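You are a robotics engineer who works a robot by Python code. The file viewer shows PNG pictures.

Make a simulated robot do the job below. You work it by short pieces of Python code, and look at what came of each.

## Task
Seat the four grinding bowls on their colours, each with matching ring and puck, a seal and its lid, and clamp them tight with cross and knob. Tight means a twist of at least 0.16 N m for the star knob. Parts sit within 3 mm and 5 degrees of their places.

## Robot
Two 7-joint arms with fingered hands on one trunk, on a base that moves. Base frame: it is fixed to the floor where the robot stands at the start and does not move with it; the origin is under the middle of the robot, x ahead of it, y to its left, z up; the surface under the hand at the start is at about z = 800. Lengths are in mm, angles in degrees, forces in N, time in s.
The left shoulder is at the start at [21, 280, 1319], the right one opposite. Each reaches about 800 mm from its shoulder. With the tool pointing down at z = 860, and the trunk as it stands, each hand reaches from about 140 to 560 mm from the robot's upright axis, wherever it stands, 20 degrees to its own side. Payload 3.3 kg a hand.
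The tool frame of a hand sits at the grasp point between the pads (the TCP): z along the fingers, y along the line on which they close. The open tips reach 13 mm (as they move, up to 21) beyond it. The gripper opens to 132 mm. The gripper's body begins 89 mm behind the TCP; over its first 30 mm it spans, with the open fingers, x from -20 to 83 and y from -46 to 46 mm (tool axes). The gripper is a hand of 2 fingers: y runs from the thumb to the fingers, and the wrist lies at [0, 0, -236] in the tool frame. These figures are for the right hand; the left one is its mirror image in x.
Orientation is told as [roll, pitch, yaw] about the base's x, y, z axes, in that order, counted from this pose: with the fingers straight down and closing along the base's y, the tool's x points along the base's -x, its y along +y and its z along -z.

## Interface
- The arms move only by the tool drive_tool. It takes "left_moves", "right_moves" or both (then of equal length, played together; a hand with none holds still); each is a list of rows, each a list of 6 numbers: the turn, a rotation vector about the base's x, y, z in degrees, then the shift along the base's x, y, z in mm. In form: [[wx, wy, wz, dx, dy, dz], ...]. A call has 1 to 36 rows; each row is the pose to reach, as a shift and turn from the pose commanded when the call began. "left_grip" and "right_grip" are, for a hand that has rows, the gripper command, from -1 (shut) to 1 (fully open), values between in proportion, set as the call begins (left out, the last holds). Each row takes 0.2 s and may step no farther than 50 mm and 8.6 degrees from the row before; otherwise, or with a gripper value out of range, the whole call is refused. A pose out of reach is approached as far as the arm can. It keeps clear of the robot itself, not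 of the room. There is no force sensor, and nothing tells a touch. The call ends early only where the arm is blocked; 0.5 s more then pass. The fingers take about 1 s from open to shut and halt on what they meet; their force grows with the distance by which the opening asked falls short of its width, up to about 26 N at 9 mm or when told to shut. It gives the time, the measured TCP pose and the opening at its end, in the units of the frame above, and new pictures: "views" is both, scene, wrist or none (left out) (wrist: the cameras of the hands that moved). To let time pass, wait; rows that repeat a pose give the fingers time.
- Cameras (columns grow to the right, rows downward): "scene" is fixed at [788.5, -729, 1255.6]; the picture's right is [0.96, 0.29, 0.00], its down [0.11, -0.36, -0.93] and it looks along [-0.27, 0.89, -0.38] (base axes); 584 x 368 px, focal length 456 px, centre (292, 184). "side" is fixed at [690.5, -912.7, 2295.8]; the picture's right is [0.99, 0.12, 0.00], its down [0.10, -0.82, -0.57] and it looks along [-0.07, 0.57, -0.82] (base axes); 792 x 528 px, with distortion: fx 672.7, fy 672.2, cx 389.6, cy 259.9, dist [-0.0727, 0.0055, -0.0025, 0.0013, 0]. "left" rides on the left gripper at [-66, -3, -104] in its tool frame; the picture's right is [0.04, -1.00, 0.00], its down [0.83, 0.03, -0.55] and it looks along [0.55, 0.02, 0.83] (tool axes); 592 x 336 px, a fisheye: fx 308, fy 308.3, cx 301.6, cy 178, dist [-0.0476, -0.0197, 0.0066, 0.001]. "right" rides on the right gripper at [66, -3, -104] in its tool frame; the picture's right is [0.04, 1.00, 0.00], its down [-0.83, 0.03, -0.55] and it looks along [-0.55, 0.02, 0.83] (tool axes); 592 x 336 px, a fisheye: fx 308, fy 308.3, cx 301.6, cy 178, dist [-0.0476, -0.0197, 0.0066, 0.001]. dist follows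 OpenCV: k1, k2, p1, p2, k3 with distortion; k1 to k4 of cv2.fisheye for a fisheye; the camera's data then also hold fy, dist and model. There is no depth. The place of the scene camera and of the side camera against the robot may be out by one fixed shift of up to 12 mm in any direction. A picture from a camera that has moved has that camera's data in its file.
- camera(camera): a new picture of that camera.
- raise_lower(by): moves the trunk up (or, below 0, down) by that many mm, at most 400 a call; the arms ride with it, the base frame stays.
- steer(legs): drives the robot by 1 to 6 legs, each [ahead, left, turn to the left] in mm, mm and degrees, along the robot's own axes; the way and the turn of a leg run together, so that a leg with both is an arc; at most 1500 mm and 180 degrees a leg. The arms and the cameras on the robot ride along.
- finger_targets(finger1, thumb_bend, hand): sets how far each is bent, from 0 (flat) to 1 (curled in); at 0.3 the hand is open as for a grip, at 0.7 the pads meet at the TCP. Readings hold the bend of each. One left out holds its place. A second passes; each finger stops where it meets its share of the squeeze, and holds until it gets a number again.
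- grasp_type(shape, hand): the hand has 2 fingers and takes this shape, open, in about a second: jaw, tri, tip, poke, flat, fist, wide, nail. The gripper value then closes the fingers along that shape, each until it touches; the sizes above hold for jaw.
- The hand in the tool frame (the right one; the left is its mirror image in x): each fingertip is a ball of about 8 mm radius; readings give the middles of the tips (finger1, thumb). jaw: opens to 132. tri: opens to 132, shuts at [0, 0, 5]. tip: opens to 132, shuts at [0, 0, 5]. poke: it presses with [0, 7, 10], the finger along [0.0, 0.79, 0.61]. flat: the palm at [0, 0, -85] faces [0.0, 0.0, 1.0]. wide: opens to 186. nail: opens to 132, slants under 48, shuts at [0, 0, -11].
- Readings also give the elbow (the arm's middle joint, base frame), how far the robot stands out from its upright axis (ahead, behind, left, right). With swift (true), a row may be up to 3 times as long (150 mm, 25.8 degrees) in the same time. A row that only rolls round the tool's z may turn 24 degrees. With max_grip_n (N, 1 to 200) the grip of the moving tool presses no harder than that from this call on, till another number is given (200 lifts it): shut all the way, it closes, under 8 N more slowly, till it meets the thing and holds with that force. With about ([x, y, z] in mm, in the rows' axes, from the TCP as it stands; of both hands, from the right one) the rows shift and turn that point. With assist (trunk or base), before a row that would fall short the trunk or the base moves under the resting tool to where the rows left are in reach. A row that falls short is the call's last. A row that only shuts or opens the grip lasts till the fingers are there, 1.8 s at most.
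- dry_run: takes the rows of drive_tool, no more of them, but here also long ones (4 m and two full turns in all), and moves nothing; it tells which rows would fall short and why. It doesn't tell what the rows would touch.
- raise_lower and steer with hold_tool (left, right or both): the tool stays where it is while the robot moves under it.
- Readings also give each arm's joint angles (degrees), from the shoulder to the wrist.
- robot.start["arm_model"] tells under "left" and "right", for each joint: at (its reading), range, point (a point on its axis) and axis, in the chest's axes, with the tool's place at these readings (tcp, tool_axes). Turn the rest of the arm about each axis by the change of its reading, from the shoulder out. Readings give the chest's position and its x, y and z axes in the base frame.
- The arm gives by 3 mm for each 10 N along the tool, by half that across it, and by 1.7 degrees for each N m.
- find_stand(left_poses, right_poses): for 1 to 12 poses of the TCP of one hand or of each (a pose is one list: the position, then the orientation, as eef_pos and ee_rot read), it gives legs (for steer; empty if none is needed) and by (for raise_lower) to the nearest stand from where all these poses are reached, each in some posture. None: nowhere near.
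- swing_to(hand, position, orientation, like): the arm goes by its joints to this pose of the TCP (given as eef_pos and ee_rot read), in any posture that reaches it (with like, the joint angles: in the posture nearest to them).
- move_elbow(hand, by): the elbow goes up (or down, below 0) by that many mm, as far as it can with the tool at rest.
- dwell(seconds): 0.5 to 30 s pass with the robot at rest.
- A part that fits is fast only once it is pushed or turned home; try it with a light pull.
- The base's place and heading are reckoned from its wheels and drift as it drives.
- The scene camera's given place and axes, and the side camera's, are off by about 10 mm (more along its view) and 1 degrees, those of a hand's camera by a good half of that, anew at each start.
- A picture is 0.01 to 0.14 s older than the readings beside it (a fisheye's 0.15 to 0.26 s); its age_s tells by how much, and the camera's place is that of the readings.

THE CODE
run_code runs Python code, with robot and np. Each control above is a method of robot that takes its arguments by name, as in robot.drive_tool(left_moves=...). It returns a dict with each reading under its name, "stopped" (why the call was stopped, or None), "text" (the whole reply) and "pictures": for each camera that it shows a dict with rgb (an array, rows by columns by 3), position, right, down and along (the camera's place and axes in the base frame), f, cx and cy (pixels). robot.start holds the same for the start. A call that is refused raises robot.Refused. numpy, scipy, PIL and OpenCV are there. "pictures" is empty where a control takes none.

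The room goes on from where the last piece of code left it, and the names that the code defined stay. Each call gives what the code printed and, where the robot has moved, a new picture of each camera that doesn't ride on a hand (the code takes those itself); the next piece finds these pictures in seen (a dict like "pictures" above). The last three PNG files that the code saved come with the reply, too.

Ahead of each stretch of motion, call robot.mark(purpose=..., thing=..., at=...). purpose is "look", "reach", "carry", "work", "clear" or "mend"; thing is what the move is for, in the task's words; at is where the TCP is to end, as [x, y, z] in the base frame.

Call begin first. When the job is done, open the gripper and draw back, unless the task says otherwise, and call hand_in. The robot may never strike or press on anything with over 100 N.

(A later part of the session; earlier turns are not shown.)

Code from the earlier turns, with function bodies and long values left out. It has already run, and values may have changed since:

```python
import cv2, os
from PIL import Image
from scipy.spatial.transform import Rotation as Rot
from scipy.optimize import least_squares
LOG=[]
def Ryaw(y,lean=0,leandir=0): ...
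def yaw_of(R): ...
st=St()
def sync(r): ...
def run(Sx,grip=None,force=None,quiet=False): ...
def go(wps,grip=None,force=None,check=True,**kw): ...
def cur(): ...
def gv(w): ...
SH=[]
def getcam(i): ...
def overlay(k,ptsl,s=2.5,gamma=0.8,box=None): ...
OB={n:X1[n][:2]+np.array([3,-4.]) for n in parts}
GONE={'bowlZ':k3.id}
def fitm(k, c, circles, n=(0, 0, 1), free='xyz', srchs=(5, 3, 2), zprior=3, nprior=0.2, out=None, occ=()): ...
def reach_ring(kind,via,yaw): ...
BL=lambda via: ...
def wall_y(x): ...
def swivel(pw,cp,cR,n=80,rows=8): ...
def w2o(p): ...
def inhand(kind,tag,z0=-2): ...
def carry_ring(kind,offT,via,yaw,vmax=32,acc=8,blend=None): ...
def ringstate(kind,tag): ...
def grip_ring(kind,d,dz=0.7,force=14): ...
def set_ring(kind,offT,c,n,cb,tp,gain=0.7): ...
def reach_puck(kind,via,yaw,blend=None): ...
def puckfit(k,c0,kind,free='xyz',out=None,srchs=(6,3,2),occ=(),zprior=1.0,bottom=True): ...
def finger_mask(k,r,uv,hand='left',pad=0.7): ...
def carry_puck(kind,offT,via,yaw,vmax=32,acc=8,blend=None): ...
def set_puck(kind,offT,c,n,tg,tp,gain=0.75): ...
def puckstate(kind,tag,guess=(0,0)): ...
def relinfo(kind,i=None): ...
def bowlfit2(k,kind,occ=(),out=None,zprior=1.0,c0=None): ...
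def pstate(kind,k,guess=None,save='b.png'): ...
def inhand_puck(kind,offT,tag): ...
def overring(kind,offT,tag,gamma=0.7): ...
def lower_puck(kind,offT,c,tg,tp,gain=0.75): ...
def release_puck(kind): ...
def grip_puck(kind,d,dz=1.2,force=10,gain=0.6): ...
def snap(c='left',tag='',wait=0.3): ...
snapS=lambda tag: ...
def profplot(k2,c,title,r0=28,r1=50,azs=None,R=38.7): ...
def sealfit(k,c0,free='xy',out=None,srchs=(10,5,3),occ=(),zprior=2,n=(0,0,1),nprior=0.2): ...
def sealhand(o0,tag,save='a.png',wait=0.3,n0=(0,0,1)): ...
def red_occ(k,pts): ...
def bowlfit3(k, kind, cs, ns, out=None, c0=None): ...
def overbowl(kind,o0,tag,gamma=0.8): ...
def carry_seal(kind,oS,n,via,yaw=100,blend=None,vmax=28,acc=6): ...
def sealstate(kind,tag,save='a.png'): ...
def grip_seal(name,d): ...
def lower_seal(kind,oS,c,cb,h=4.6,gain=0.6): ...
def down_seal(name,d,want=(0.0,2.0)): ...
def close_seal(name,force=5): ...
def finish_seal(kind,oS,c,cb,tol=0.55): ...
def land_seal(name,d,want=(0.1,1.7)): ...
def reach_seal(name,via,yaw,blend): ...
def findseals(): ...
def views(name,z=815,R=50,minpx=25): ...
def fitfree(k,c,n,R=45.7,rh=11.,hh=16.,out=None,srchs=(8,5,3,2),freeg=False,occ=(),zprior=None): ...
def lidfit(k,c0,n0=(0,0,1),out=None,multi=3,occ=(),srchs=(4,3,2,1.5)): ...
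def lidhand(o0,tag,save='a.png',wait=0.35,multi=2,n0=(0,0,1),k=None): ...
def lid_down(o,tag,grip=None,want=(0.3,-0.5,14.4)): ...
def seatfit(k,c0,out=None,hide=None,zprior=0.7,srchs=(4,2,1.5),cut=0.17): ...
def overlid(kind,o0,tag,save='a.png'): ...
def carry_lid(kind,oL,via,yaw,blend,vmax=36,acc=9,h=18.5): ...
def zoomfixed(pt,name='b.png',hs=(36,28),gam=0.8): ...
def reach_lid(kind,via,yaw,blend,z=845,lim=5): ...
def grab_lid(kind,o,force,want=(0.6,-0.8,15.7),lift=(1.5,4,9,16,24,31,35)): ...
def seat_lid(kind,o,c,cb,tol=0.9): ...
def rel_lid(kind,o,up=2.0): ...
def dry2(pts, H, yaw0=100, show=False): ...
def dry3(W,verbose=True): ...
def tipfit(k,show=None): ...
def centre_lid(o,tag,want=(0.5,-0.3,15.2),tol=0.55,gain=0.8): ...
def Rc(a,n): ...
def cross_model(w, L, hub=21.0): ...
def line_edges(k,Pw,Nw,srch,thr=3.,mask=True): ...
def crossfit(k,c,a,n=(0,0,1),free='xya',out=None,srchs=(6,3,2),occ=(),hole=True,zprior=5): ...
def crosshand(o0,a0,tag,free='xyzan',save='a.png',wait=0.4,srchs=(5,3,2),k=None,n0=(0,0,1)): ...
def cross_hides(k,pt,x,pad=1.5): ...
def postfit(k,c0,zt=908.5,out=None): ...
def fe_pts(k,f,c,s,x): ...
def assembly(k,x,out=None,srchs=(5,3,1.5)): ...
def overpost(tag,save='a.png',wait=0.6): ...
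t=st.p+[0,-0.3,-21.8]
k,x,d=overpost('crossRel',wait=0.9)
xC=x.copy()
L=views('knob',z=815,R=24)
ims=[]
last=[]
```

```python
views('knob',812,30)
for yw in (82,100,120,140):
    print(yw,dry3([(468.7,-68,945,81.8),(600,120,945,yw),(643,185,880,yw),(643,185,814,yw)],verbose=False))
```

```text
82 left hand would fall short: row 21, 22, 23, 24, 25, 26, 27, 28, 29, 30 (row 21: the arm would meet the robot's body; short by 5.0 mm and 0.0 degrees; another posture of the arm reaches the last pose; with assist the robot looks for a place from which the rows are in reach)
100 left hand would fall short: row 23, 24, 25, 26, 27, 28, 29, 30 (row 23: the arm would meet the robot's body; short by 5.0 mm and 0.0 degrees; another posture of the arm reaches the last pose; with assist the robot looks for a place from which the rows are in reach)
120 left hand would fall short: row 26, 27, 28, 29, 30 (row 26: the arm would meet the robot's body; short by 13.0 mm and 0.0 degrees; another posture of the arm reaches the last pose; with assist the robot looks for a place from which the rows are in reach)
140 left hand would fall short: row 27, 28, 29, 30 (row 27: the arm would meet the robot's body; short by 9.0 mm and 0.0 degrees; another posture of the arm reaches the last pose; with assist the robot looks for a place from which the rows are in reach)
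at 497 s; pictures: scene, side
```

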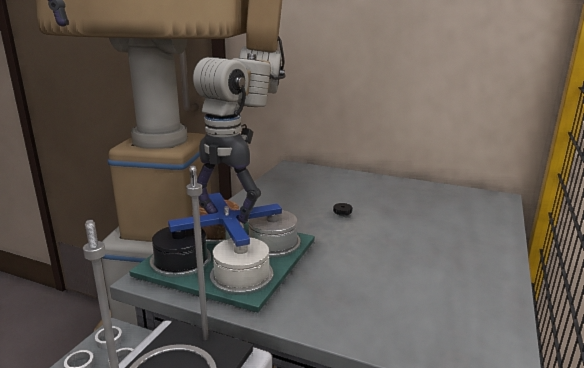

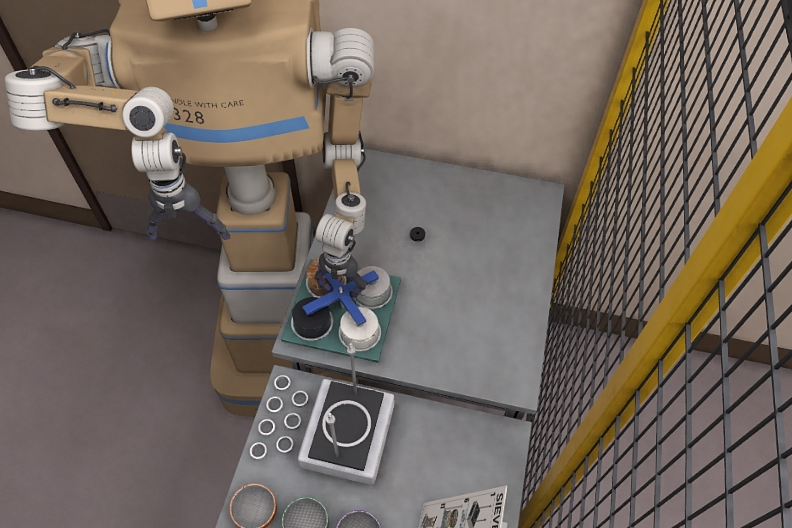

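```python
V=views('knob',812,28)[:8]; print(V)
ims=[]
for v in V[:6]:
    k=getcam(v[1]); u=k.proj(np.array([[643.15,185.04,812]]))[0]; h=int(v[3]*0.6)+2
    M=np.array([[500/(2*h),0,250-u[0]*500/(2*h)],[0,500/(2*h),250-u[1]*500/(2*h)]])
    im=cv2.warpAffine(k.rgb,M,(500,500),flags=cv2.INTER_CUBIC); ims.append((255*np.clip(im/160.,0,1)**0.6).astype(np.uint8))
while len(ims)<6: ims.append(np.zeros_like(ims[0]))
Image.fromarray(np.vstack([np.hstack(ims[:3]),np.hstack(ims[3:])])).save('a.png')
for i,r in enumerate(LOG):
    p=np.array(r['left_eef_pos'])
    if np.hypot(p[0]-643,p[1]-185)<130 and p[2]<900 and r['robot x, y, heading'][2]<-80 and i%3==0: print(i,p,r['left_ee_rot'][2],r['chest position'][2],r['left_joint angles'],r['left_elbow'])
print(robot.start['arm_model']['left'])
```

```text
[(np.float64(103.96219035453043), 54, 1.0, 104, 56, 'gripRZ'), (np.float64(97.90687754244244), 192, 1.0, 98, 44, 'atseal3'), (np.float64(97.86761739097457), 194, 1.0, 98, 45, 'gripseal3'), (np.float64(97.79911449939247), 193, 1.0, 98, 45, 'landseal3b'), (np.float64(96.62317211501295), 196, 1.0, 97, 44, 'gripseal3'), (np.float64(96.53033801062898), 195, 1.0, 97, 44, 'landseal3c'), (np.float64(96.46663478968063), 212, 1.0, 96, 43, 'at2seal4b'), (np.float64(96.33695262970059), 211, 1.0, 96, 43, 'atseal4b')]
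39 [727.6 162.2 831.4] 99.9 1370.4 [43.0, 86.8, -123.1, 103.9, -10.3, -16.2, 8.4] [772.7, 196.5, 1332.6]
66 [588.4 105.1 828.8] 100.3 1370.3 [25.0, 71.6, -92.1, 119.0, -31.7, -42.4, 27.3] [751.4, 162.7, 1261.0]
72 [697.   79.4 829. ] 100.2 1370.5 [57.5, 78.2, -124.2, 104.4, -25.1, -19.3, 20.1] [767.1, 155.6, 1310.3]
96 [731.6 262.1 829.4] 115.0 1374.3 [33.4, 85.2, -139.8, 99.6, 17.2, -13.1, 18.6] [768.7, 210.1, 1329.9]
189 [751.9 182.1 814.5] 99.8 1372.6 [41.7, 84.0, -128.8, 96.0, -3.0, -10.5, 8.1] [770.3, 190.7, 1323.4]
192 [752.3 181.  820.2] 99.8 1372.6 [42.5, 85.5, -128.2, 97.0, -4.4, -10.3, 7.3] [769.1, 196.2, 1330.0]
195 [753.4 182.6 816.5] 99.8 1372.7 [41.5, 84.2, -128.5, 95.4, -3.2, -9.7, 7.9] [769.8, 195.9, 1320.4]
207 [736.9 254.4 814.8] 139.9 1449.8 [-2.2, 69.0, -98.5, 75.7, 10.3, -6.9, 45.6] [740.2, 221.3, 1320.5]
210 [736.2 254.9 826.4] 139.9 1450.4 [-2.1, 71.5, -98.4, 79.5, 10.3, -8.2, 45.0] [744.3, 225.9, 1330.5]
213 [737.5 259.8 815.1] 140.0 1450.4 [-2.8, 68.8, -98.1, 75.1, 10.3, -6.8, 45.6] [741.5, 224.3, 1321.4]
234 [557.2 213.8 827.7] 100.1 1454.0 [15.1, 57.3, -117.0, 101.8, 11.0, -43.3, 10.7] [715.6, 179.2, 1275.7]
{'at': [118.6, 29.69, -91.37, 129.95, -83.54, 26.82, -78.42], 'range': [[-66.0, 170.0], [-23.0, 147.0], [-147.0, 147.0], [2.0, 144.0], [-84.0, 84.0], [-115.0, 115.0], [-172.0, 172.0]], 'point': [[15.3, 213.0, 1.1], [15.3, 279.0, 1.2], [81.8, 322.2, 37.8], [249.6, 398.5, 129.4], [245.0, 198.7, 122.0], [277.0, 192.4, 59.2], [277.6, 192.4, 4.2]], 'axis': [[0.0, -1.0, -0.0009], [-0.4818, -0.0008, 0.8763], [-0.7613, -0.4949, -0.419], [0.4713, 0.0216, -0.8817], [-0.8696, 0.1784, -0.4605], [0.1994, 0.9799, 0.003], [-0.0108, -0.0008, 0.9999]], 'slides': [False, False, False, False, False, False, False], 'tcp': [279.6, 192.6, -177.1], 'tool_axes': [[-0.9999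, -0.0013, -0.0108], [-0.0013, 1.0, 0.0008], [0.0108, 0.0008, -0.9999]]}
at 497 s; pictures: a.png
```

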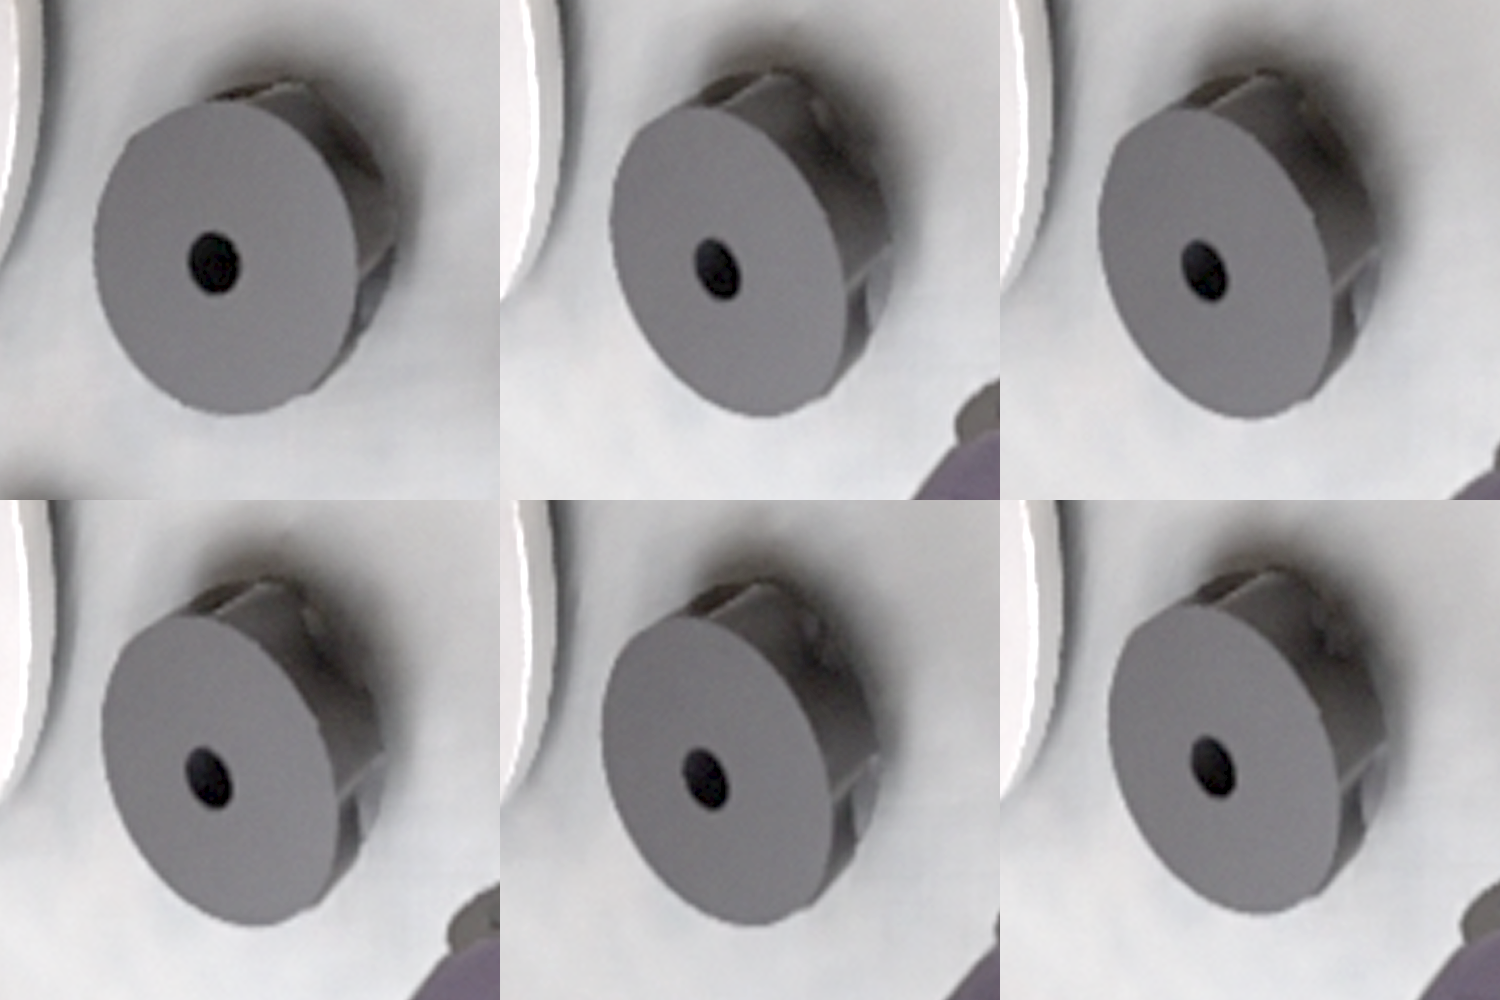

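```python
k=snap(tag='released',wait=0); r=SH[k.id]['r']; print(r['left_finger_gap'],r['left_fingertips'],r['left_eef_pos'])
AM=robot.start['arm_model']['left']
def FK(q,chest=None,cz=None):
    r=st.r; Cx=np.array(r['chest axes']).T; Cp=np.array(r['chest position'],float).copy()
    if cz is not None: Cp[2]=cz
    R=np.eye(3); t=np.zeros(3); el=None
    for j in range(7):
        a=np.array(AM['axis'][j]); a=a/np.linalg.norm(a); p=np.array(AM['point'][j]); Rj=Rot.from_rotvec(a*np.radians(q[j]-AM['at'][j])).as_matrix()
        if j==3: el=R@p+t
        t=R@(p-Rj@p)+t; R=R@Rj
    return Cp+Cx@(R@np.array(AM['tcp'])+t),Cx@R@np.array(AM['tool_axes']).T,Cp+Cx@el
p,R,el=FK(st.r['left_joint angles']); print(p,yaw_of(R),el)
def IK(pos,yaw,q0,cz=None,w=1e-3):
    Rt=Ryaw(yaw); lo,hi=np.array(AM['range']).T
    def f(q):
        p,R,_=FK(q,cz=cz); return np.r_[p-pos,200*Rot.from_matrix(R@Rt.T).as_rotvec(),w*(q-q0)]
    o=least_squares(f,np.clip(q0,lo+1,hi-1),bounds=(lo,hi)); return o.x,np.linalg.norm(o.fun[:6])
for cz in (1401,1470):
  for pos,yw,q0 in [((643,185,814),240,[20,65,-110,105,0,-35,150]),((643,185,900),240,[20,65,-110,105,0,-35,150]),((468.5,-68.7,930),250,[60,60,-100,105,-50,-35,150])]:
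    q,e=IK(np.array(pos),yw,np.array(q0,float),cz); print(cz,pos,q.round(),round(e,2),FK(q,cz=cz)[2].round())
for i,r in enumerate(LOG):
    p=np.array(r['left_eef_pos'])
    if np.hypot(p[0]-468,p[1]+69)<100 and r['robot x, y, heading'][2]<-80 and i%6==0: print(i,p,r['left_ee_rot'][2],r['chest position'][2],r['left_joint angles'],r['left_elbow'])
# unwrap wall
V=views('knob',812,28); rows=[]; used=[]
for v in V:
    k=getcam(v[1]); az=np.degrees(np.arctan2(k.t[1]-185,k.t[0]-643))
    if any(abs((az-u+180)%360-180)<25 for u in used) or v[3]<45: continue
    used.append(az); c,n,e=fitm(k,np.array([643.15,185.04,818.5]),[(20.8,0,{}),(4,0,{'N':30})],free='xy',srchs=(4,2))
    th=np.radians(np.arange(0,360,0.25)); zz=np.arange(822,796,-0.2)
    P=np.stack([c[0]+20.8*np.cos(th)[None]+0*zz[:,None],c[1]+20.8*np.sin(th)[None]+0*zz[:,None],zz[:,None]+0*th[None]],-1)
    uv=k.proj(P.reshape(-1,3)).reshape(len(zz),len(th),2).astype(np.float32)
    im=cv2.remap(k.rgb,uv[...,0],uv[...,1],cv2.INTER_CUBIC); im=(255*np.clip(im/140.,0,1)**0.6).astype(np.uint8)
    im[:,np.cos(th-np.radians(az))<0.05]=0; rows.append(im); print(v,round(az),c.round(2),e)
Image.fromarray(np.vstack(rows)).save('a.png')
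```

```text
42.6 [[-1.1, 26.6, 5.0], [0.0, -30.6, 3.4]] [467.6, -67.0, 894.9]
[466.47858375 -64.84158739 896.99485267] 81.81911056732677 [ 444.04368516  196.44555193 1112.18043406]
1401 (643, 185, 814) [  20.   73. -111.  105.   -0.  -30.  150.] 0.0 [ 754.  187. 1297.]
1401 (643, 185, 900) [  23.   90. -107.  124.   -7.  -35.  148.] 0.0 [ 770.  214. 1373.]
1401 (468.5, -68.7, 930) [  2.  29. -19. 110. -84. -59. 172.] 60.54 [ 619.  165. 1145.]
1470 (643, 185, 814) [  16.   60. -110.   85.    2.  -23.  153.] 0.0 [ 723.  175. 1308.]
1470 (643, 185, 900) [  21.   77. -110.  109.   -1.  -31.  149.] 0.0 [ 759.  192. 1380.]
1470 (468.5, -68.7, 930) [ 10.  23. -26.  91. -84. -65. 172.] 16.86 [ 588.  122. 1206.]
36 [ 397.7 -122.6  867.5] 99.8 1370.3 [66.6, 18.6, -104.7, 90.2, -67.1, -22.2, 73.5] [574.5, -65.4, 1254.1]
42 [ 518.6 -138.5  867.5] 99.9 1372.3 [65.9, 36.8, -100.8, 89.0, -63.9, -18.8, 53.4] [655.4, -20.4, 1264.2]
48 [539.9 -20.  879. ] 100.0 1371.4 [47.6, 54.2, -85.3, 116.5, -71.5, -34.7, 59.1] [711.6, 66.9, 1241.8]
54 [539.6 -12.  877.3] 100.2 1369.6 [48.0, 55.1, -87.2, 118.0, -70.2, -35.3, 59.8] [717.1, 70.8, 1241.3]
60 [537.3  -5.  860.8] 100.2 1369.6 [45.0, 54.5, -87.8, 115.6, -66.3, -37.4, 56.4] [713.2, 72.4, 1234.4]
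78 [540.1 -13.8 868.8] 100.2 1370.2 [64.8, 52.3, -112.9, 117.0, -55.8, -32.2, 61.7] [712.6, 33.3, 1277.2]
84 [538.9 -11.1 866.2] 100.1 1370.3 [64.0, 52.1, -112.7, 116.6, -55.4, -32.7, 61.4] [713.6, 36.1, 1271.6]
90 [546.5 -31.7 865.5] 100.0 1370.9 [65.5, 51.5, -112.3, 112.7, -55.1, -29.2, 58.9] [709.6, 32.9, 1278.7]
102 [ 397.6 -119.9  867.3] 99.9 1374.3 [63.3, 19.7, -99.8, 89.6, -70.0, -25.0, 71.4] [578.0, -58.5, 1240.0]
114 [415.8  -0.5 866.4] 100.1 1374.9 [60.3, 25.8, -110.9, 115.5, -69.9, -38.8, 91.8] [608.8, -34.6, 1232.5]
120 [ 520.7 -137.4  878. ] 100.2 1288.7 [82.4, 41.3, -104.4, 105.9, -72.6, -11.5, 67.6] [678.0, -30.2, 1250.3]
126 [ 521.9 -139.2  948.7] 100.2 1377.3 [66.8, 41.5, -84.1, 100.9, -83.5, -19.2, 61.6] [676.1, -16.0, 1286.2]
174 [ 521.  -138.9  880.2] 100.1 1374.4 [60.6, 39.3, -89.7, 89.1, -69.0, -20.9, 49.2] [665.9, -9.6, 1258.4]
186 [ 396.6 -120.4  881.7] 99.9 1373.9 [66.1, 19.6, -101.5, 92.3, -70.4, -23.3, 74.7] [581.7, -64.8, 1254.5]
198 [ 396.2 -122.1  870. ] 100.0 1372.7 [62.7, 21.3, -98.0, 90.5, -69.3, -24.2, 69.7] [586.8, -49.7, 1240.1]
216 [413.3  -2.3 877. ] 139.9 1452.2 [35.8, 26.4, -86.6, 95.1, -69.9, -48.4, 102.5] [603.3, 36.9, 1232.5]
228 [413.9   0.7 887.8] 140.0 1452.2 [39.3, 28.7, -91.5, 101.2, -68.5, -48.0, 107.3] [613.1, 28.1, 1244.4]
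240 [538.4 -14.1 879.9] 100.2 1451.4 [45.8, 48.6, -99.6, 100.8, -49.1, -35.3, 45.4] [693.3, 58.8, 1299.0]
246 [ 518.4 -134.9  891.9] 99.8 1431.1 [41.3, 34.0, -64.6, 78.2, -73.3, -36.2, 33.1] [642.0, 21.7, 1245.3]
258 [ 520.7 -139.6  879.2] 99.8 1433.3 [40.8, 33.0, -65.4, 73.7, -69.4, -35.5, 28.5] [635.5, 22.7, 1247.6]
270 [ 399.8 -121.6  881.4] 99.9 1375.3 [3.9, -0.7, -22.6, 99.2, 3.4, -102.9, -67.0] [470.6, 140.4, 1088.4]
276 [463.3 -96.4 927.1] 81.8 1401.4 [-2.1, -10.5, 6.6, 110.0, -32.2, -108.9, -80.7] [431.1, 163.6, 1116.8]
(np.float64(103.96219035453043), 54, 1.0, 104, 56, 'gripRZ') 28 [641.53 185.12 818.5 ] 0.38
(np.float64(96.46663478968063), 212, 1.0, 96, 43, 'at2seal4b') 68 [643.02 184.61 818.5 ] 0.25
(np.float64(67.36845670836968), 64, 1.0, 67, 35, 'gripRS2') 112 [641.99 185.62 818.5 ] 0.38
(np.float64(44.510282409063194), 221, 1.0, 45, 29, 'sealOverA') -153 [641.5  183.79 818.5 ] 0.17
(np.float64(0.0), 31, 0.29, 51, 27, 'gripN') 2 [639.65 185.13 818.5 ] 0.37
at 497 s; pictures: a.png
```

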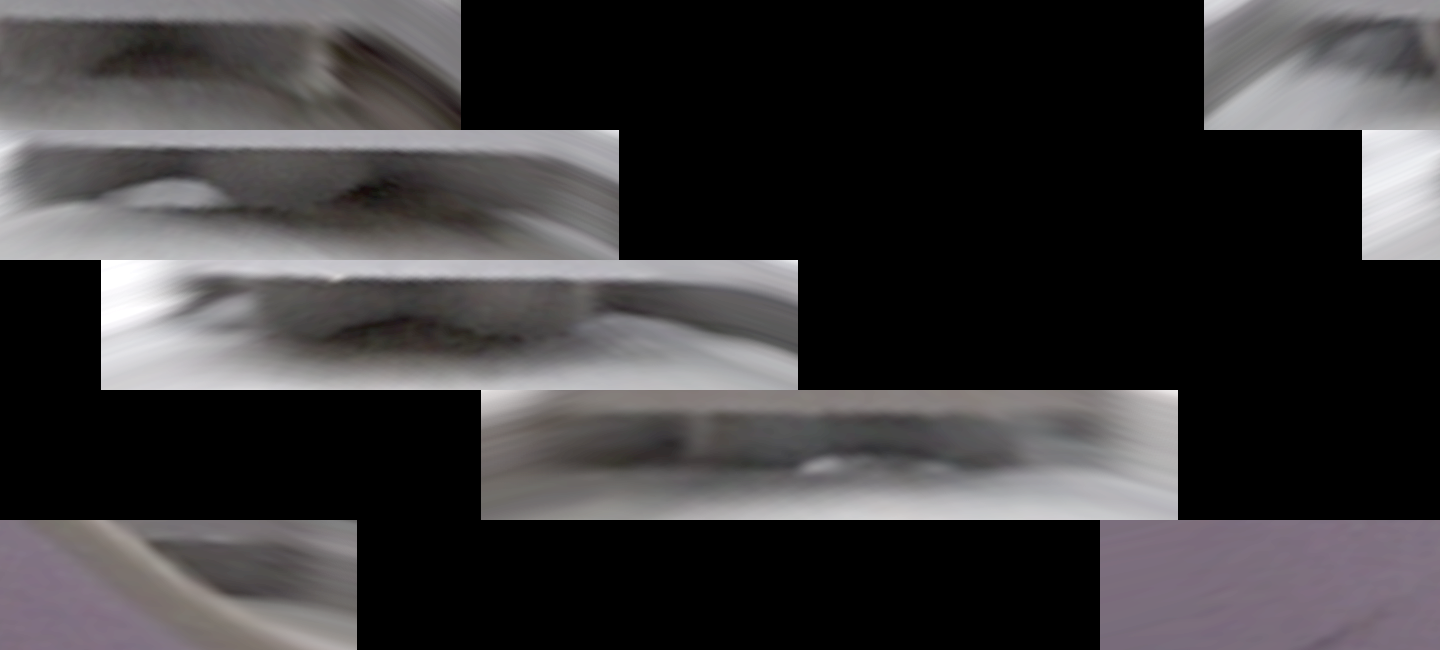

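```python
for r in LOG[-8:]: print(r['time'],r['left_finger_gap'],r['left_bend'],r['left_fingertips'],r['left_eef_pos'],r['left_shape'])
print(LOG[-1]['text'])
k=getcam(len(SH)-1); Image.fromarray(overlay(k,[],s=2.6)).save('a.png'); zoomfixed([468.5,-68.7,895])
print(xC)
```

```text
485.6 39.9 [0.59, 0.57] [[0.2, 26.6, 5.4], [0.4, -30.1, 5.3]] [705.5, -160.8, 814.6] jaw
487.2 36.4 [0.6, 0.58] [[-0.5, 24.1, 5.7], [0.0, -27.1, 3.7]] [705.0, -161.8, 838.7] jaw
491.3 36.5 [0.6, 0.59] [[-0.5, 24.1, 5.7], [-0.4, -26.4, 3.9]] [463.3, -96.4, 927.1] jaw
492.8 36.5 [0.6, 0.59] [[-0.5, 24.1, 5.7], [-0.4, -26.4, 3.9]] [467.5, -67.5, 924.8] jaw
493.5 36.5 [0.6, 0.59] [[-0.5, 24.1, 5.7], [-0.4, -26.4, 3.9]] [468.9, -68.4, 920.7] jaw
494.8 36.4 [0.6, 0.59] [[-0.5, 24.1, 5.7], [-0.4, -26.4, 3.9]] [467.6, -67.0, 914.6] jaw
496.3 36.3 [0.6, 0.59] [[-0.5, 24.1, 5.7], [-0.4, -26.4, 3.9]] [466.4, -68.4, 894.5] jaw
497.0 42.6 [0.58, 0.57] [[-1.1, 26.6, 5.0], [0.0, -30.6, 3.4]] [467.6, -67.0, 894.9] jaw
time: 497.0
left_eef_pos: [467.6, -67.0, 894.9]
left_ee_rot: [0.1, 0.2, 81.8]
left_finger_gap: 42.6
left_shape: jaw
left_bend: [0.58, 0.57]
left_fingertips: [[-1.1, 26.6, 5.0], [0.0, -30.6, 3.4]]
left_joint angles: [-8.4, -7.5, 5.9, 109.2, -33.3, -101.5, -78.6]
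left_elbow: [443.2, 196.7, 1112.7]
right_eef_pos: [191.4, -171.0, 1225.6]
right_ee_rot: [-0.1, 0.1, -83.8]
right_finger_gap: 132.0
right_shape: jaw
right_bend: [0.3, 0.3]
right_fingertips: [[-0.4, 74.6, 5.7], [0.6, -74.1, 4.5]]
right_joint angles: [117.4, -1.4, -95.4, 90.5, -83.6, 27.2, 92.2]
right_elbow: [-14.8, -128.4, 1534.0]
left joints allow a turn about the tool's z of: [50.0, -300.0]
trunk travel left (down, up): [-683.0, 78.0]
robot x, y, heading: [200.5, 174.0, -83.9]
stands out: [383.0, 304.0, 339.0, 333.0]
chest position: [201.4, 171.1, 1401.4]
chest axes: [[0.1076, -0.9942, -0.0037], [0.9942, 0.1076, -0.0006], [0.001, -0.0036, 1.0]]
[468.09813972 -67.86108165 894.14528784  37.22098217  -0.00226779
  -0.00207293  11.29999751 101.39999953   5.15001415]
at 497 s; pictures: a.png, b.png
```

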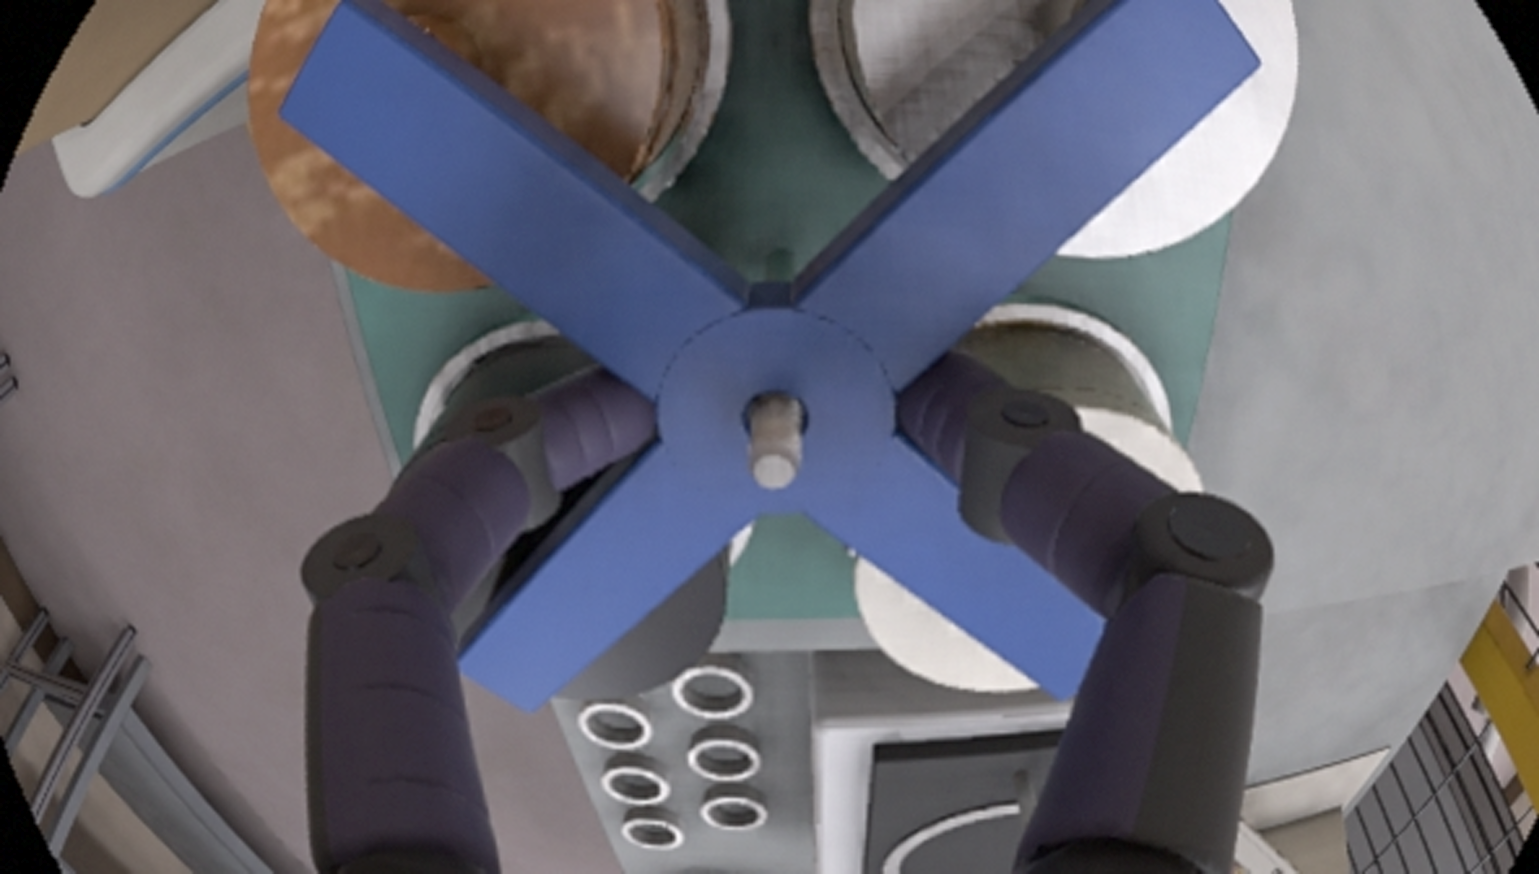

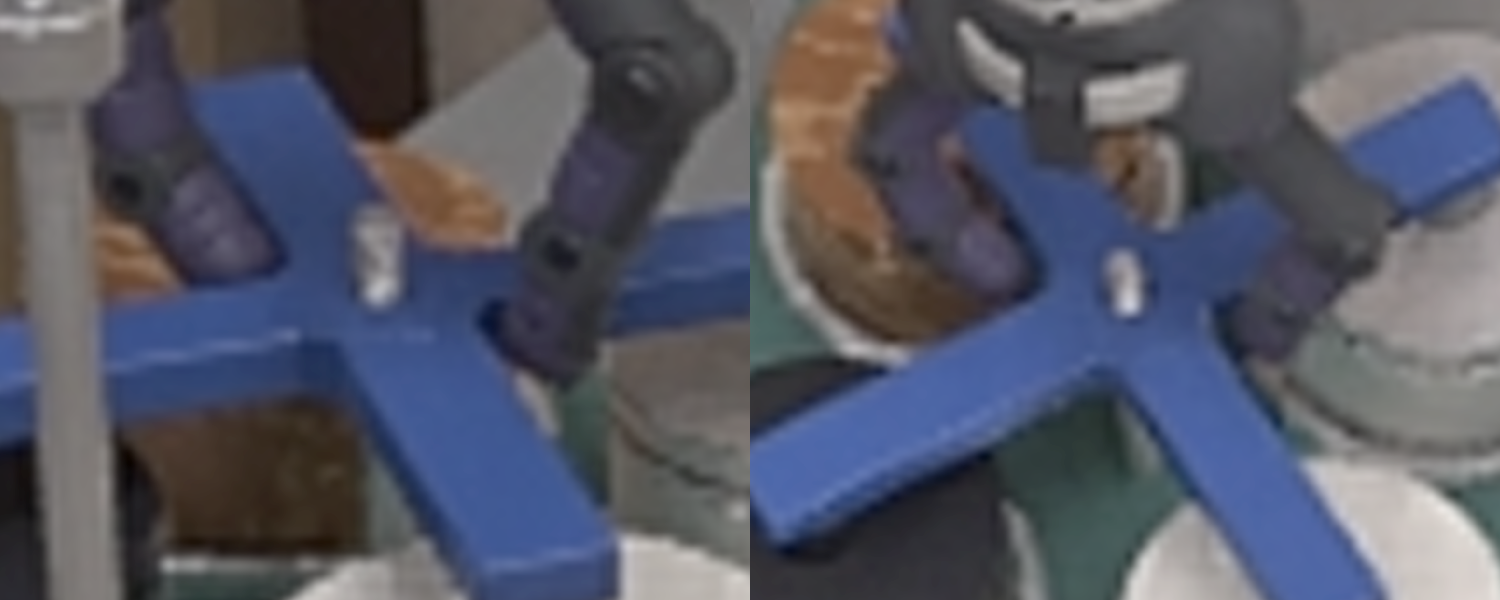

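```python
import linecache,re
ks=[k for k in linecache.cache if not k.endswith('.py')]; print(len(ks),ks[-5:], run.__code__.co_filename, FK.__code__.co_filename)
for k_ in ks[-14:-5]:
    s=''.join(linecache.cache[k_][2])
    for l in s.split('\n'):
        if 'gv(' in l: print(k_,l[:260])
print([(r['time'],r['left_finger_gap']) for r in LOG[-45:]])
```

```text
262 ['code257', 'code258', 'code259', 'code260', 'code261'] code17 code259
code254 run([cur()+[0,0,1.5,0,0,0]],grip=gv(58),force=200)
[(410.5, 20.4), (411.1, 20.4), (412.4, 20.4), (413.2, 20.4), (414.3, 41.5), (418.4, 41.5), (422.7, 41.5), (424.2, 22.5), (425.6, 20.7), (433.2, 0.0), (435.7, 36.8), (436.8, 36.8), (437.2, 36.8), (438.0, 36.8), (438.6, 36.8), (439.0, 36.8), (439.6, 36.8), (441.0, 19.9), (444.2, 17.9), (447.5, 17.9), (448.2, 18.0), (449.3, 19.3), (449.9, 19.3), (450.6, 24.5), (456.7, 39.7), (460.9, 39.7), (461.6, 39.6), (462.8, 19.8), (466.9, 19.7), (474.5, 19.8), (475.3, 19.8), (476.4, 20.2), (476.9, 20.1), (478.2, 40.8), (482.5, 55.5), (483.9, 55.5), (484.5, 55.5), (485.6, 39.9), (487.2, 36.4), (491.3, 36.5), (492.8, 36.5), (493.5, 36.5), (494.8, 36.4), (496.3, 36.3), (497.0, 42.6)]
at 497 s; pictures: none, as the robot has not moved
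```

```python
kPost=getcam(len(SH)-1)
robot.mark(purpose='clear',thing='cross',at=[468.7,-68,963])
r=run([cur()],grip=gv(62),force=200)
if r['left_finger_gap']>52:
    r=robot.raise_lower(by=70); LOG.append(r); sync(r); print(st.p,st.yaw,st.tilt,r['stopped'],r['chest position'],r['left_joint angles'],r['left_elbow'])
    k=snap(tag='aboveCross'); Image.fromarray(overlay(k,[],s=2.6)).save('a.png')
    for yw in (120,170,205):
        print(yw,dry3([(600,120,945,yw),(643,185,880,yw),(643,185,814,yw)],verbose=False))
```

```text
t 497.7 pos [467.7, -67.1, 894.9] err [-1.   0.9  1.9] rot [0.1, 0.2, 81.8] gap 61.1 tips [[0.3, 39.4, 5.4], [0.6, -38.4, 3.4]] q [-8, -8, 6, 109, -33, -101, -79] elb [444, 197, 1108] chest [201.4, 171.3, 1401.4]
[467.5 -68.6 965.1] 81.79991273349309 [-0.08471462  0.11324055] None [201.4, 171.5, 1471.0] [-8.7, -6.5, 4.5, 109.1, -30.2, -101.1, -80.1] [448.7, 198.1, 1181.2]
120 left hand would fall short: row 21, 22, 23, 24, 25, 26, 27, 28, 29, 30, 31, 32 (row 21: the arm would meet the robot's body; short by 6.0 mm and 0.0 degrees; another posture of the arm reaches the last pose; with assist the robot looks for a place from which the rows are in reach)
170 left hand would fall short: row 22, 23, 24, 25, 26, 27, 28, 29, 30, 31, 32 (row 22: the arm would meet the robot's body; short by 6.0 mm and 0.0 degrees; another posture of the arm reaches the last pose; with assist the robot looks for a place from which the rows are in reach)
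205 left hand would fall short: row 25, 26, 27, 28, 29, 30, 31, 32, 33 (row 25: the arm would meet the robot's body; short by 8.0 mm and 0.0 degrees; another posture of the arm reaches the last pose; with assist the robot looks for a place from which the rows are in reach)
at 499 s; pictures: scene, side, a.png
```

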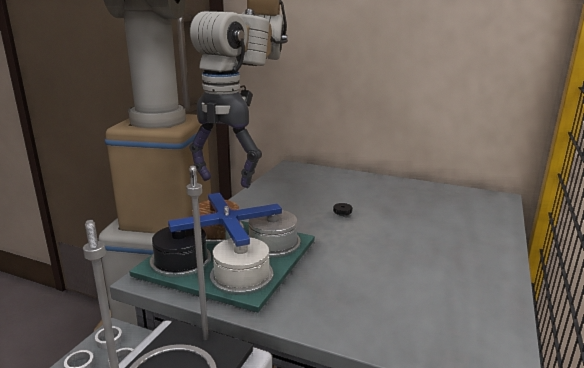

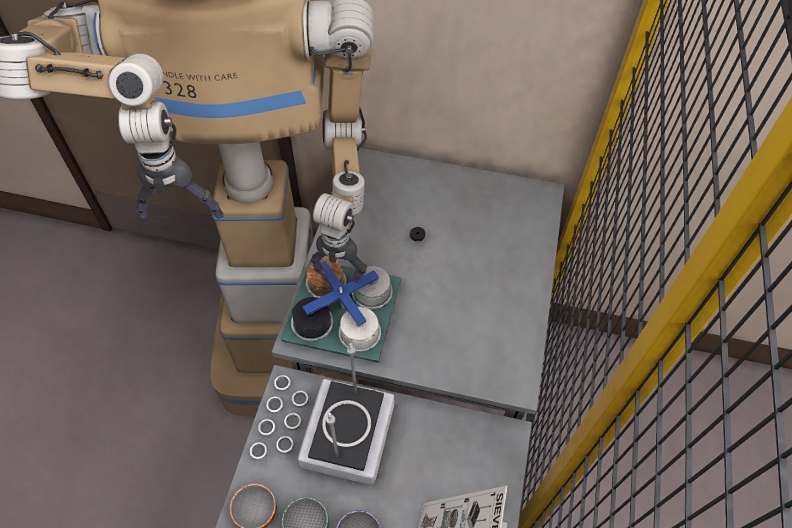

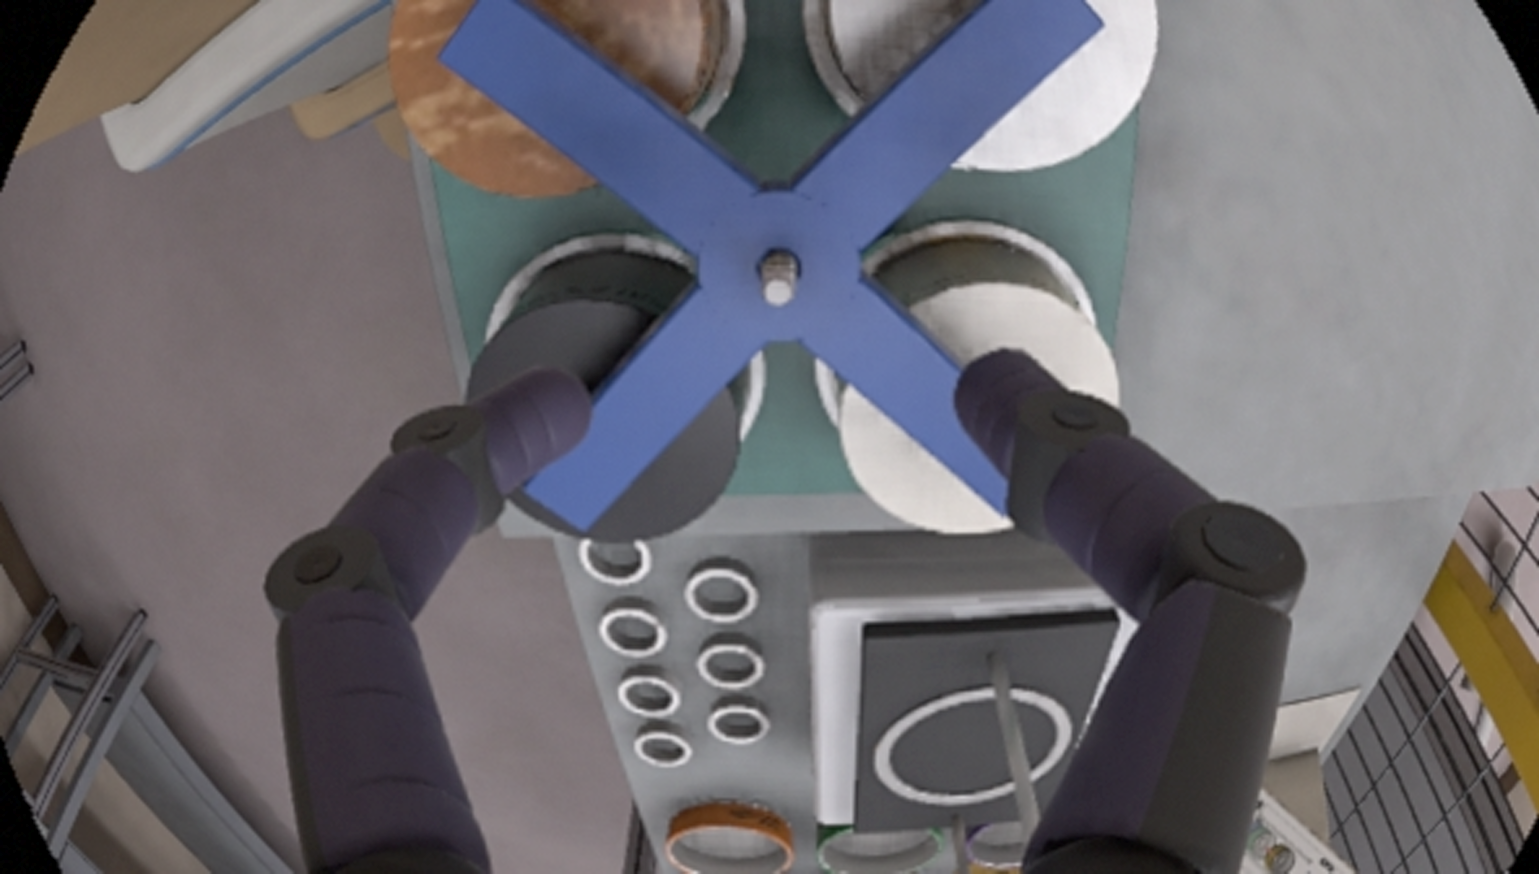

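```python
st.yaw=81.8; st.tilt=np.zeros(2)
q0=np.array(st.r['left_joint angles'])
for zt in (870,890):
    q1,e=IK(np.array([643,185,zt]),200,np.array([20,66,-108,100,-2,-30,110.])); print(q1.round(1),e)
    for s in np.linspace(0,1,11):
        p,R,el=FK(q0+s*(q1-q0)); print(p.round(),np.degrees(np.arccos(-R[2,2])).round(),el.round())
print(robot.start['left_ee_rot'], st.r['left_ee_rot'])
```

```text
[  18.4   71.  -109.2  101.    -0.3  -29.   110.1] 2.349967496936958e-06
[467. -64. 965.] 1.0 [ 448.  198. 1181.]
[ 456. -108.  973.] 9.0 [ 483.  189. 1179.]
[ 440. -133.  975.] 16.0 [ 518.  180. 1182.]
[ 425. -140.  968.] 20.0 [ 553.  172. 1189.]
[ 418. -129.  952.] 22.0 [ 587.  166. 1200.]
[ 423. -103.  928.] 23.0 [ 620.  162. 1216.]
[443. -65. 902.] 21.0 [ 652.  160. 1236.]
[479. -15. 878.] 17.0 [ 681.  162. 1261.]
[527.  45. 862.] 12.0 [ 708.  166. 1289.]
[584. 112. 858.] 6.0 [ 731.  174. 1321.]
[643. 185. 870.] 1.0 [ 749.  186. 1355.]
[  19.4   74.7 -109.1  106.2   -1.2  -30.6  109.4] 3.5216776223345785e-06
[467. -64. 965.] 1.0 [ 448.  198. 1181.]
[ 459. -110.  976.] 10.0 [ 485.  188. 1179.]
[ 445. -136.  981.] 17.0 [ 522.  179. 1182.]
[ 432. -144.  977.] 22.0 [ 559.  171. 1190.]
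[ 425. -134.  962.] 24.0 [ 594.  165. 1203.]
[ 430. -108.  940.] 24.0 [ 629.  161. 1221.]
[451. -69. 916.] 22.0 [ 661.  160. 1243.]
[486. -18. 893.] 18.0 [ 691.  162. 1270.]
[534.  42. 879.] 13.0 [ 717.  168. 1301.]
[588. 110. 877.] 7.0 [ 739.  177. 1335.]
[643. 185. 890.] 1.0 [ 755.  190. 1372.]
[-0.1, 0.1, 0.1] [0.1, 0.1, 81.8]
at 499 s; pictures: none, as the robot has not moved
```

```python
for tg in [(643,185,950),(620,150,965)]:
    q1,e=IK(np.array(tg),180,np.array([20,66,-100,100,-2,-30,90.])); print(tg,q1.round(1),round(e,3))
    for s in np.linspace(0,1,11):
        p,R,el=FK(q0+s*(q1-q0)); print('  ',p.round(),np.degrees(np.arccos(-R[2,2])).round(),el.round())
for w in [[(650,-20,960,130),(700,120,900,180),(643,185,860,200),(643,185,814,200)],[(600,0,960,130),(660,100,860,180),(643,185,850,200),(643,185,814,200)]]:
    print(dry3(w))
```

```text
(643, 185, 950) [  17.5   86.  -103.   120.2   -5.6  -33.9   87.8] 0.0
   [467. -64. 965.] 1.0 [ 448.  198. 1181.]
   [ 472. -111.  981.] 11.0 [ 491.  190. 1180.]
   [ 467. -139.  993.] 19.0 [ 534.  182. 1184.]
   [ 459. -149.  995.] 24.0 [ 575.  175. 1195.]
   [ 455. -140.  987.] 27.0 [ 616.  170. 1213.]
   [ 461. -114.  971.] 27.0 [ 653.  168. 1236.]
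   [480. -74. 952.] 24.0 [ 687.  168. 1266.]
   [513. -21. 935.] 20.0 [ 717.  173. 1300.]
   [555.  41. 927.] 14.0 [ 741.  181. 1339.]
   [601. 111. 932.] 7.0 [ 758.  193. 1380.]
   [643. 185. 950.] 1.0 [ 768.  209. 1424.]
(620, 150, 965) [ 23.6  84.4 -98.5 125.5 -19.8 -39.1  97.5] 0.0
   [467. -64. 965.] 1.0 [ 448.  198. 1181.]
   [ 474. -116.  987.] 12.0 [ 491.  187. 1179.]
   [ 469. -149. 1005.] 21.0 [ 533.  176. 1184.]
   [ 460. -163. 1014.] 27.0 [ 575.  166. 1196.]
   [ 454. -158. 1012.] 30.0 [ 615.  158. 1213.]
   [ 457. -137.  999.] 30.0 [ 652.  154. 1237.]
   [ 472. -100.  982.] 27.0 [ 686.  153. 1266.]
   [501. -51. 964.] 22.0 [ 715.  157. 1300.]
   [540.   8. 953.] 15.0 [ 739.  166. 1337.]
   [582.  76. 953.] 8.0 [ 757.  180. 1377.]
   [620. 150. 965.] 1.0 [ 768.  198. 1419.]
{1: (483, -65, 965, 86), 2: (498, -60, 964, 90), 3: (513, -56, 964, 94), 4: (528, -52, 963, 98), 5: (544, -48, 963, 102), 6: (559, -44, 963, 106), 7: (574, -40, 962, 110), 8: (589, -36, 962, 114), 9: (604, -32, 961, 118), 10: (620, -28, 961, 122), 11: (635, -24, 960, 126), 12: (650, -20, 960, 130), 13: (655, -6, 954, 135), 14: (660, 8, 948, 140), 15: (665, 22, 942, 145), 16: (670, 36, 936, 150), 17: (675, 50, 930, 155), 18: (680, 64, 924, 160), 19: (685, 78, 918, 165), 20: (690, 92, 912, 170), 21: (695, 106, 906, 175), 22: (700, 120, 900, 180), 23: (690, 131, 893, 183), 24: (681, 142, 887, 187), 25: (672, 152, 880, 190), 26: (662, 163, 873, 193), 27: (652, 174, 867, 197), 28: (643, 185, 860, 200), 29: (643, 185, 845, 200), 30: (643, 185, 829, 200), 31: (643, 185, 814, 200)}
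left hand would fall short: row 26 (row 26: the arm would meet the robot's body; short by 16.0 mm and 3.0 degrees; another posture of the arm reaches the last pose; with assist the robot looks for a place from which the rows are in reach)
{1: (480, -62, 965, 86), 2: (492, -56, 964, 91), 3: (504, -50, 964, 95), 4: (516, -44, 963, 99), 5: (528, -37, 963, 104), 6: (540, -31, 962, 108), 7: (552, -25, 962, 112), 8: (564, -19, 961, 117), 9: (576, -12, 961, 121), 10: (588, -6, 960, 126), 11: (600, 0, 960, 130), 12: (605, 9, 951, 135), 13: (611, 18, 942, 139), 14: (616, 27, 933, 144), 15: (622, 36, 924, 148), 16: (627, 45, 915, 153), 17: (633, 55, 905, 157), 18: (638, 64, 896, 162), 19: (644, 73, 887, 166), 20: (649, 82, 878, 171), 21: (655, 91, 869, 175), 22: (660, 100, 860, 180), 23: (657, 114, 858, 183), 24: (654, 128, 857, 187), 25: (652, 142, 855, 190), 26: (649, 157, 853, 193), 27: (646, 171, 852, 197), 28: (643, 185, 850, 200), 29: (643, 185, 832, 200), 30: (643, 185, 814, 200)}
left hand would fall short: row 23 (row 23: the arm would meet the robot's body; short by 5.0 mm and 1.0 degrees; another posture of the arm reaches the last pose; with assist the robot looks for a place from which the rows are in reach)
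at 499 s; pictures: scene, side
```

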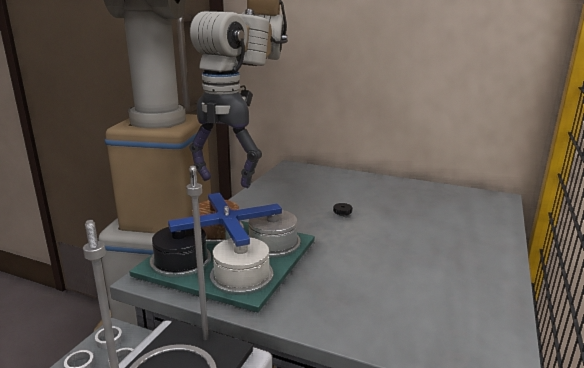

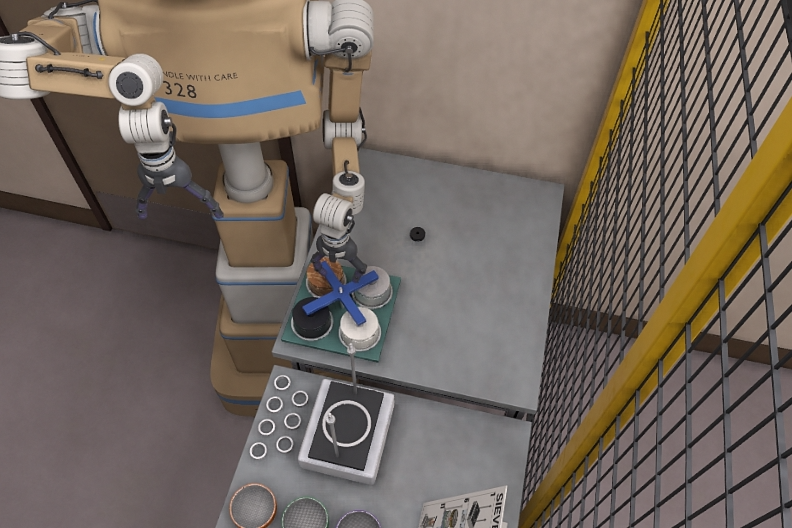

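```python
def track(q,a,b,n=10):
    for s in np.linspace(0,1,n+1)[1:]:
        w=a+(b-a)*s; q,e=IK(w[:3],w[3],q,w=0.02)
    return q
for mid in [(620,40,950,125),(650,60,945,130),(620,80,945,130)]:
    print(mid,dry3([mid],verbose=False))
    qa=track(q0,cur()[:4],np.array(mid,float))
    q1,e=IK(np.array((643,185,900)),185,np.array([20,66,-100,100,-2,-30,90.])); print(qa.round(),q1.round(1),round(e,3))
    for s in np.linspace(0,1,7):
        p,R,el=FK(qa+s*(q1-qa)); print('  ',p.round(),np.degrees(np.arccos(-R[2,2])).round(),el.round())
```

```text
(620, 40, 950, 125) every row is in reach
[-12. -14.  43. 115. -16. -96. -91.] [  15.6   76.8 -103.8  108.7   -2.6  -31.3   93.3] 0.0
   [620.  40. 950.] 1.0 [ 423.  222. 1187.]
   [ 629. -122. 1008.] 21.0 [ 492.  200. 1180.]
   [ 568. -211. 1046.] 35.0 [ 559.  181. 1190.]
   [ 500. -212. 1027.] 39.0 [ 622.  170. 1216.]
   [ 483. -134.  963.] 32.0 [ 679.  167. 1258.]
   [541.   5. 903.] 18.0 [ 726.  176. 1313.]
   [643. 185. 900.] 1.0 [ 758.  197. 1380.]
(650, 60, 945, 130) every row is in reach
[ -9. -14.  52. 112. -14. -95. -96.] [  15.6   76.8 -103.8  108.7   -2.6  -31.3   93.3] 0.0
   [650.  60. 945.] 1.0 [ 427.  210. 1185.]
   [ 677. -117. 1013.] 23.0 [ 497.  189. 1180.]
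   [ 617. -224. 1064.] 38.0 [ 563.  171. 1192.]
   [ 535. -239. 1049.] 42.0 [ 624.  162. 1218.]
   [ 501. -163.  979.] 35.0 [ 680.  162. 1259.]
   [547. -13. 908.] 20.0 [ 726.  174. 1314.]
   [643. 185. 900.] 1.0 [ 758.  197. 1380.]
(620, 80, 945, 130) every row is in reach
[-15. -20.  50. 117. -13. -93. -96.] [  15.6   76.8 -103.8  108.7   -2.6  -31.3   93.3] 0.0
   [620.  80. 945.] 1.0 [ 398.  231. 1195.]
   [ 641. -106. 1008.] 23.0 [ 472.  208. 1180.]
   [ 577. -215. 1059.] 38.0 [ 544.  187. 1186.]
   [ 494. -226. 1047.] 42.0 [ 611.  172. 1210.]
   [ 468. -148.  977.] 35.0 [ 672.  168. 1252.]
   [528.  -4. 907.] 20.0 [ 724.  176. 1309.]
   [643. 185. 900.] 1.0 [ 758.  197. 1380.]
at 499 s; pictures: scene, side
```

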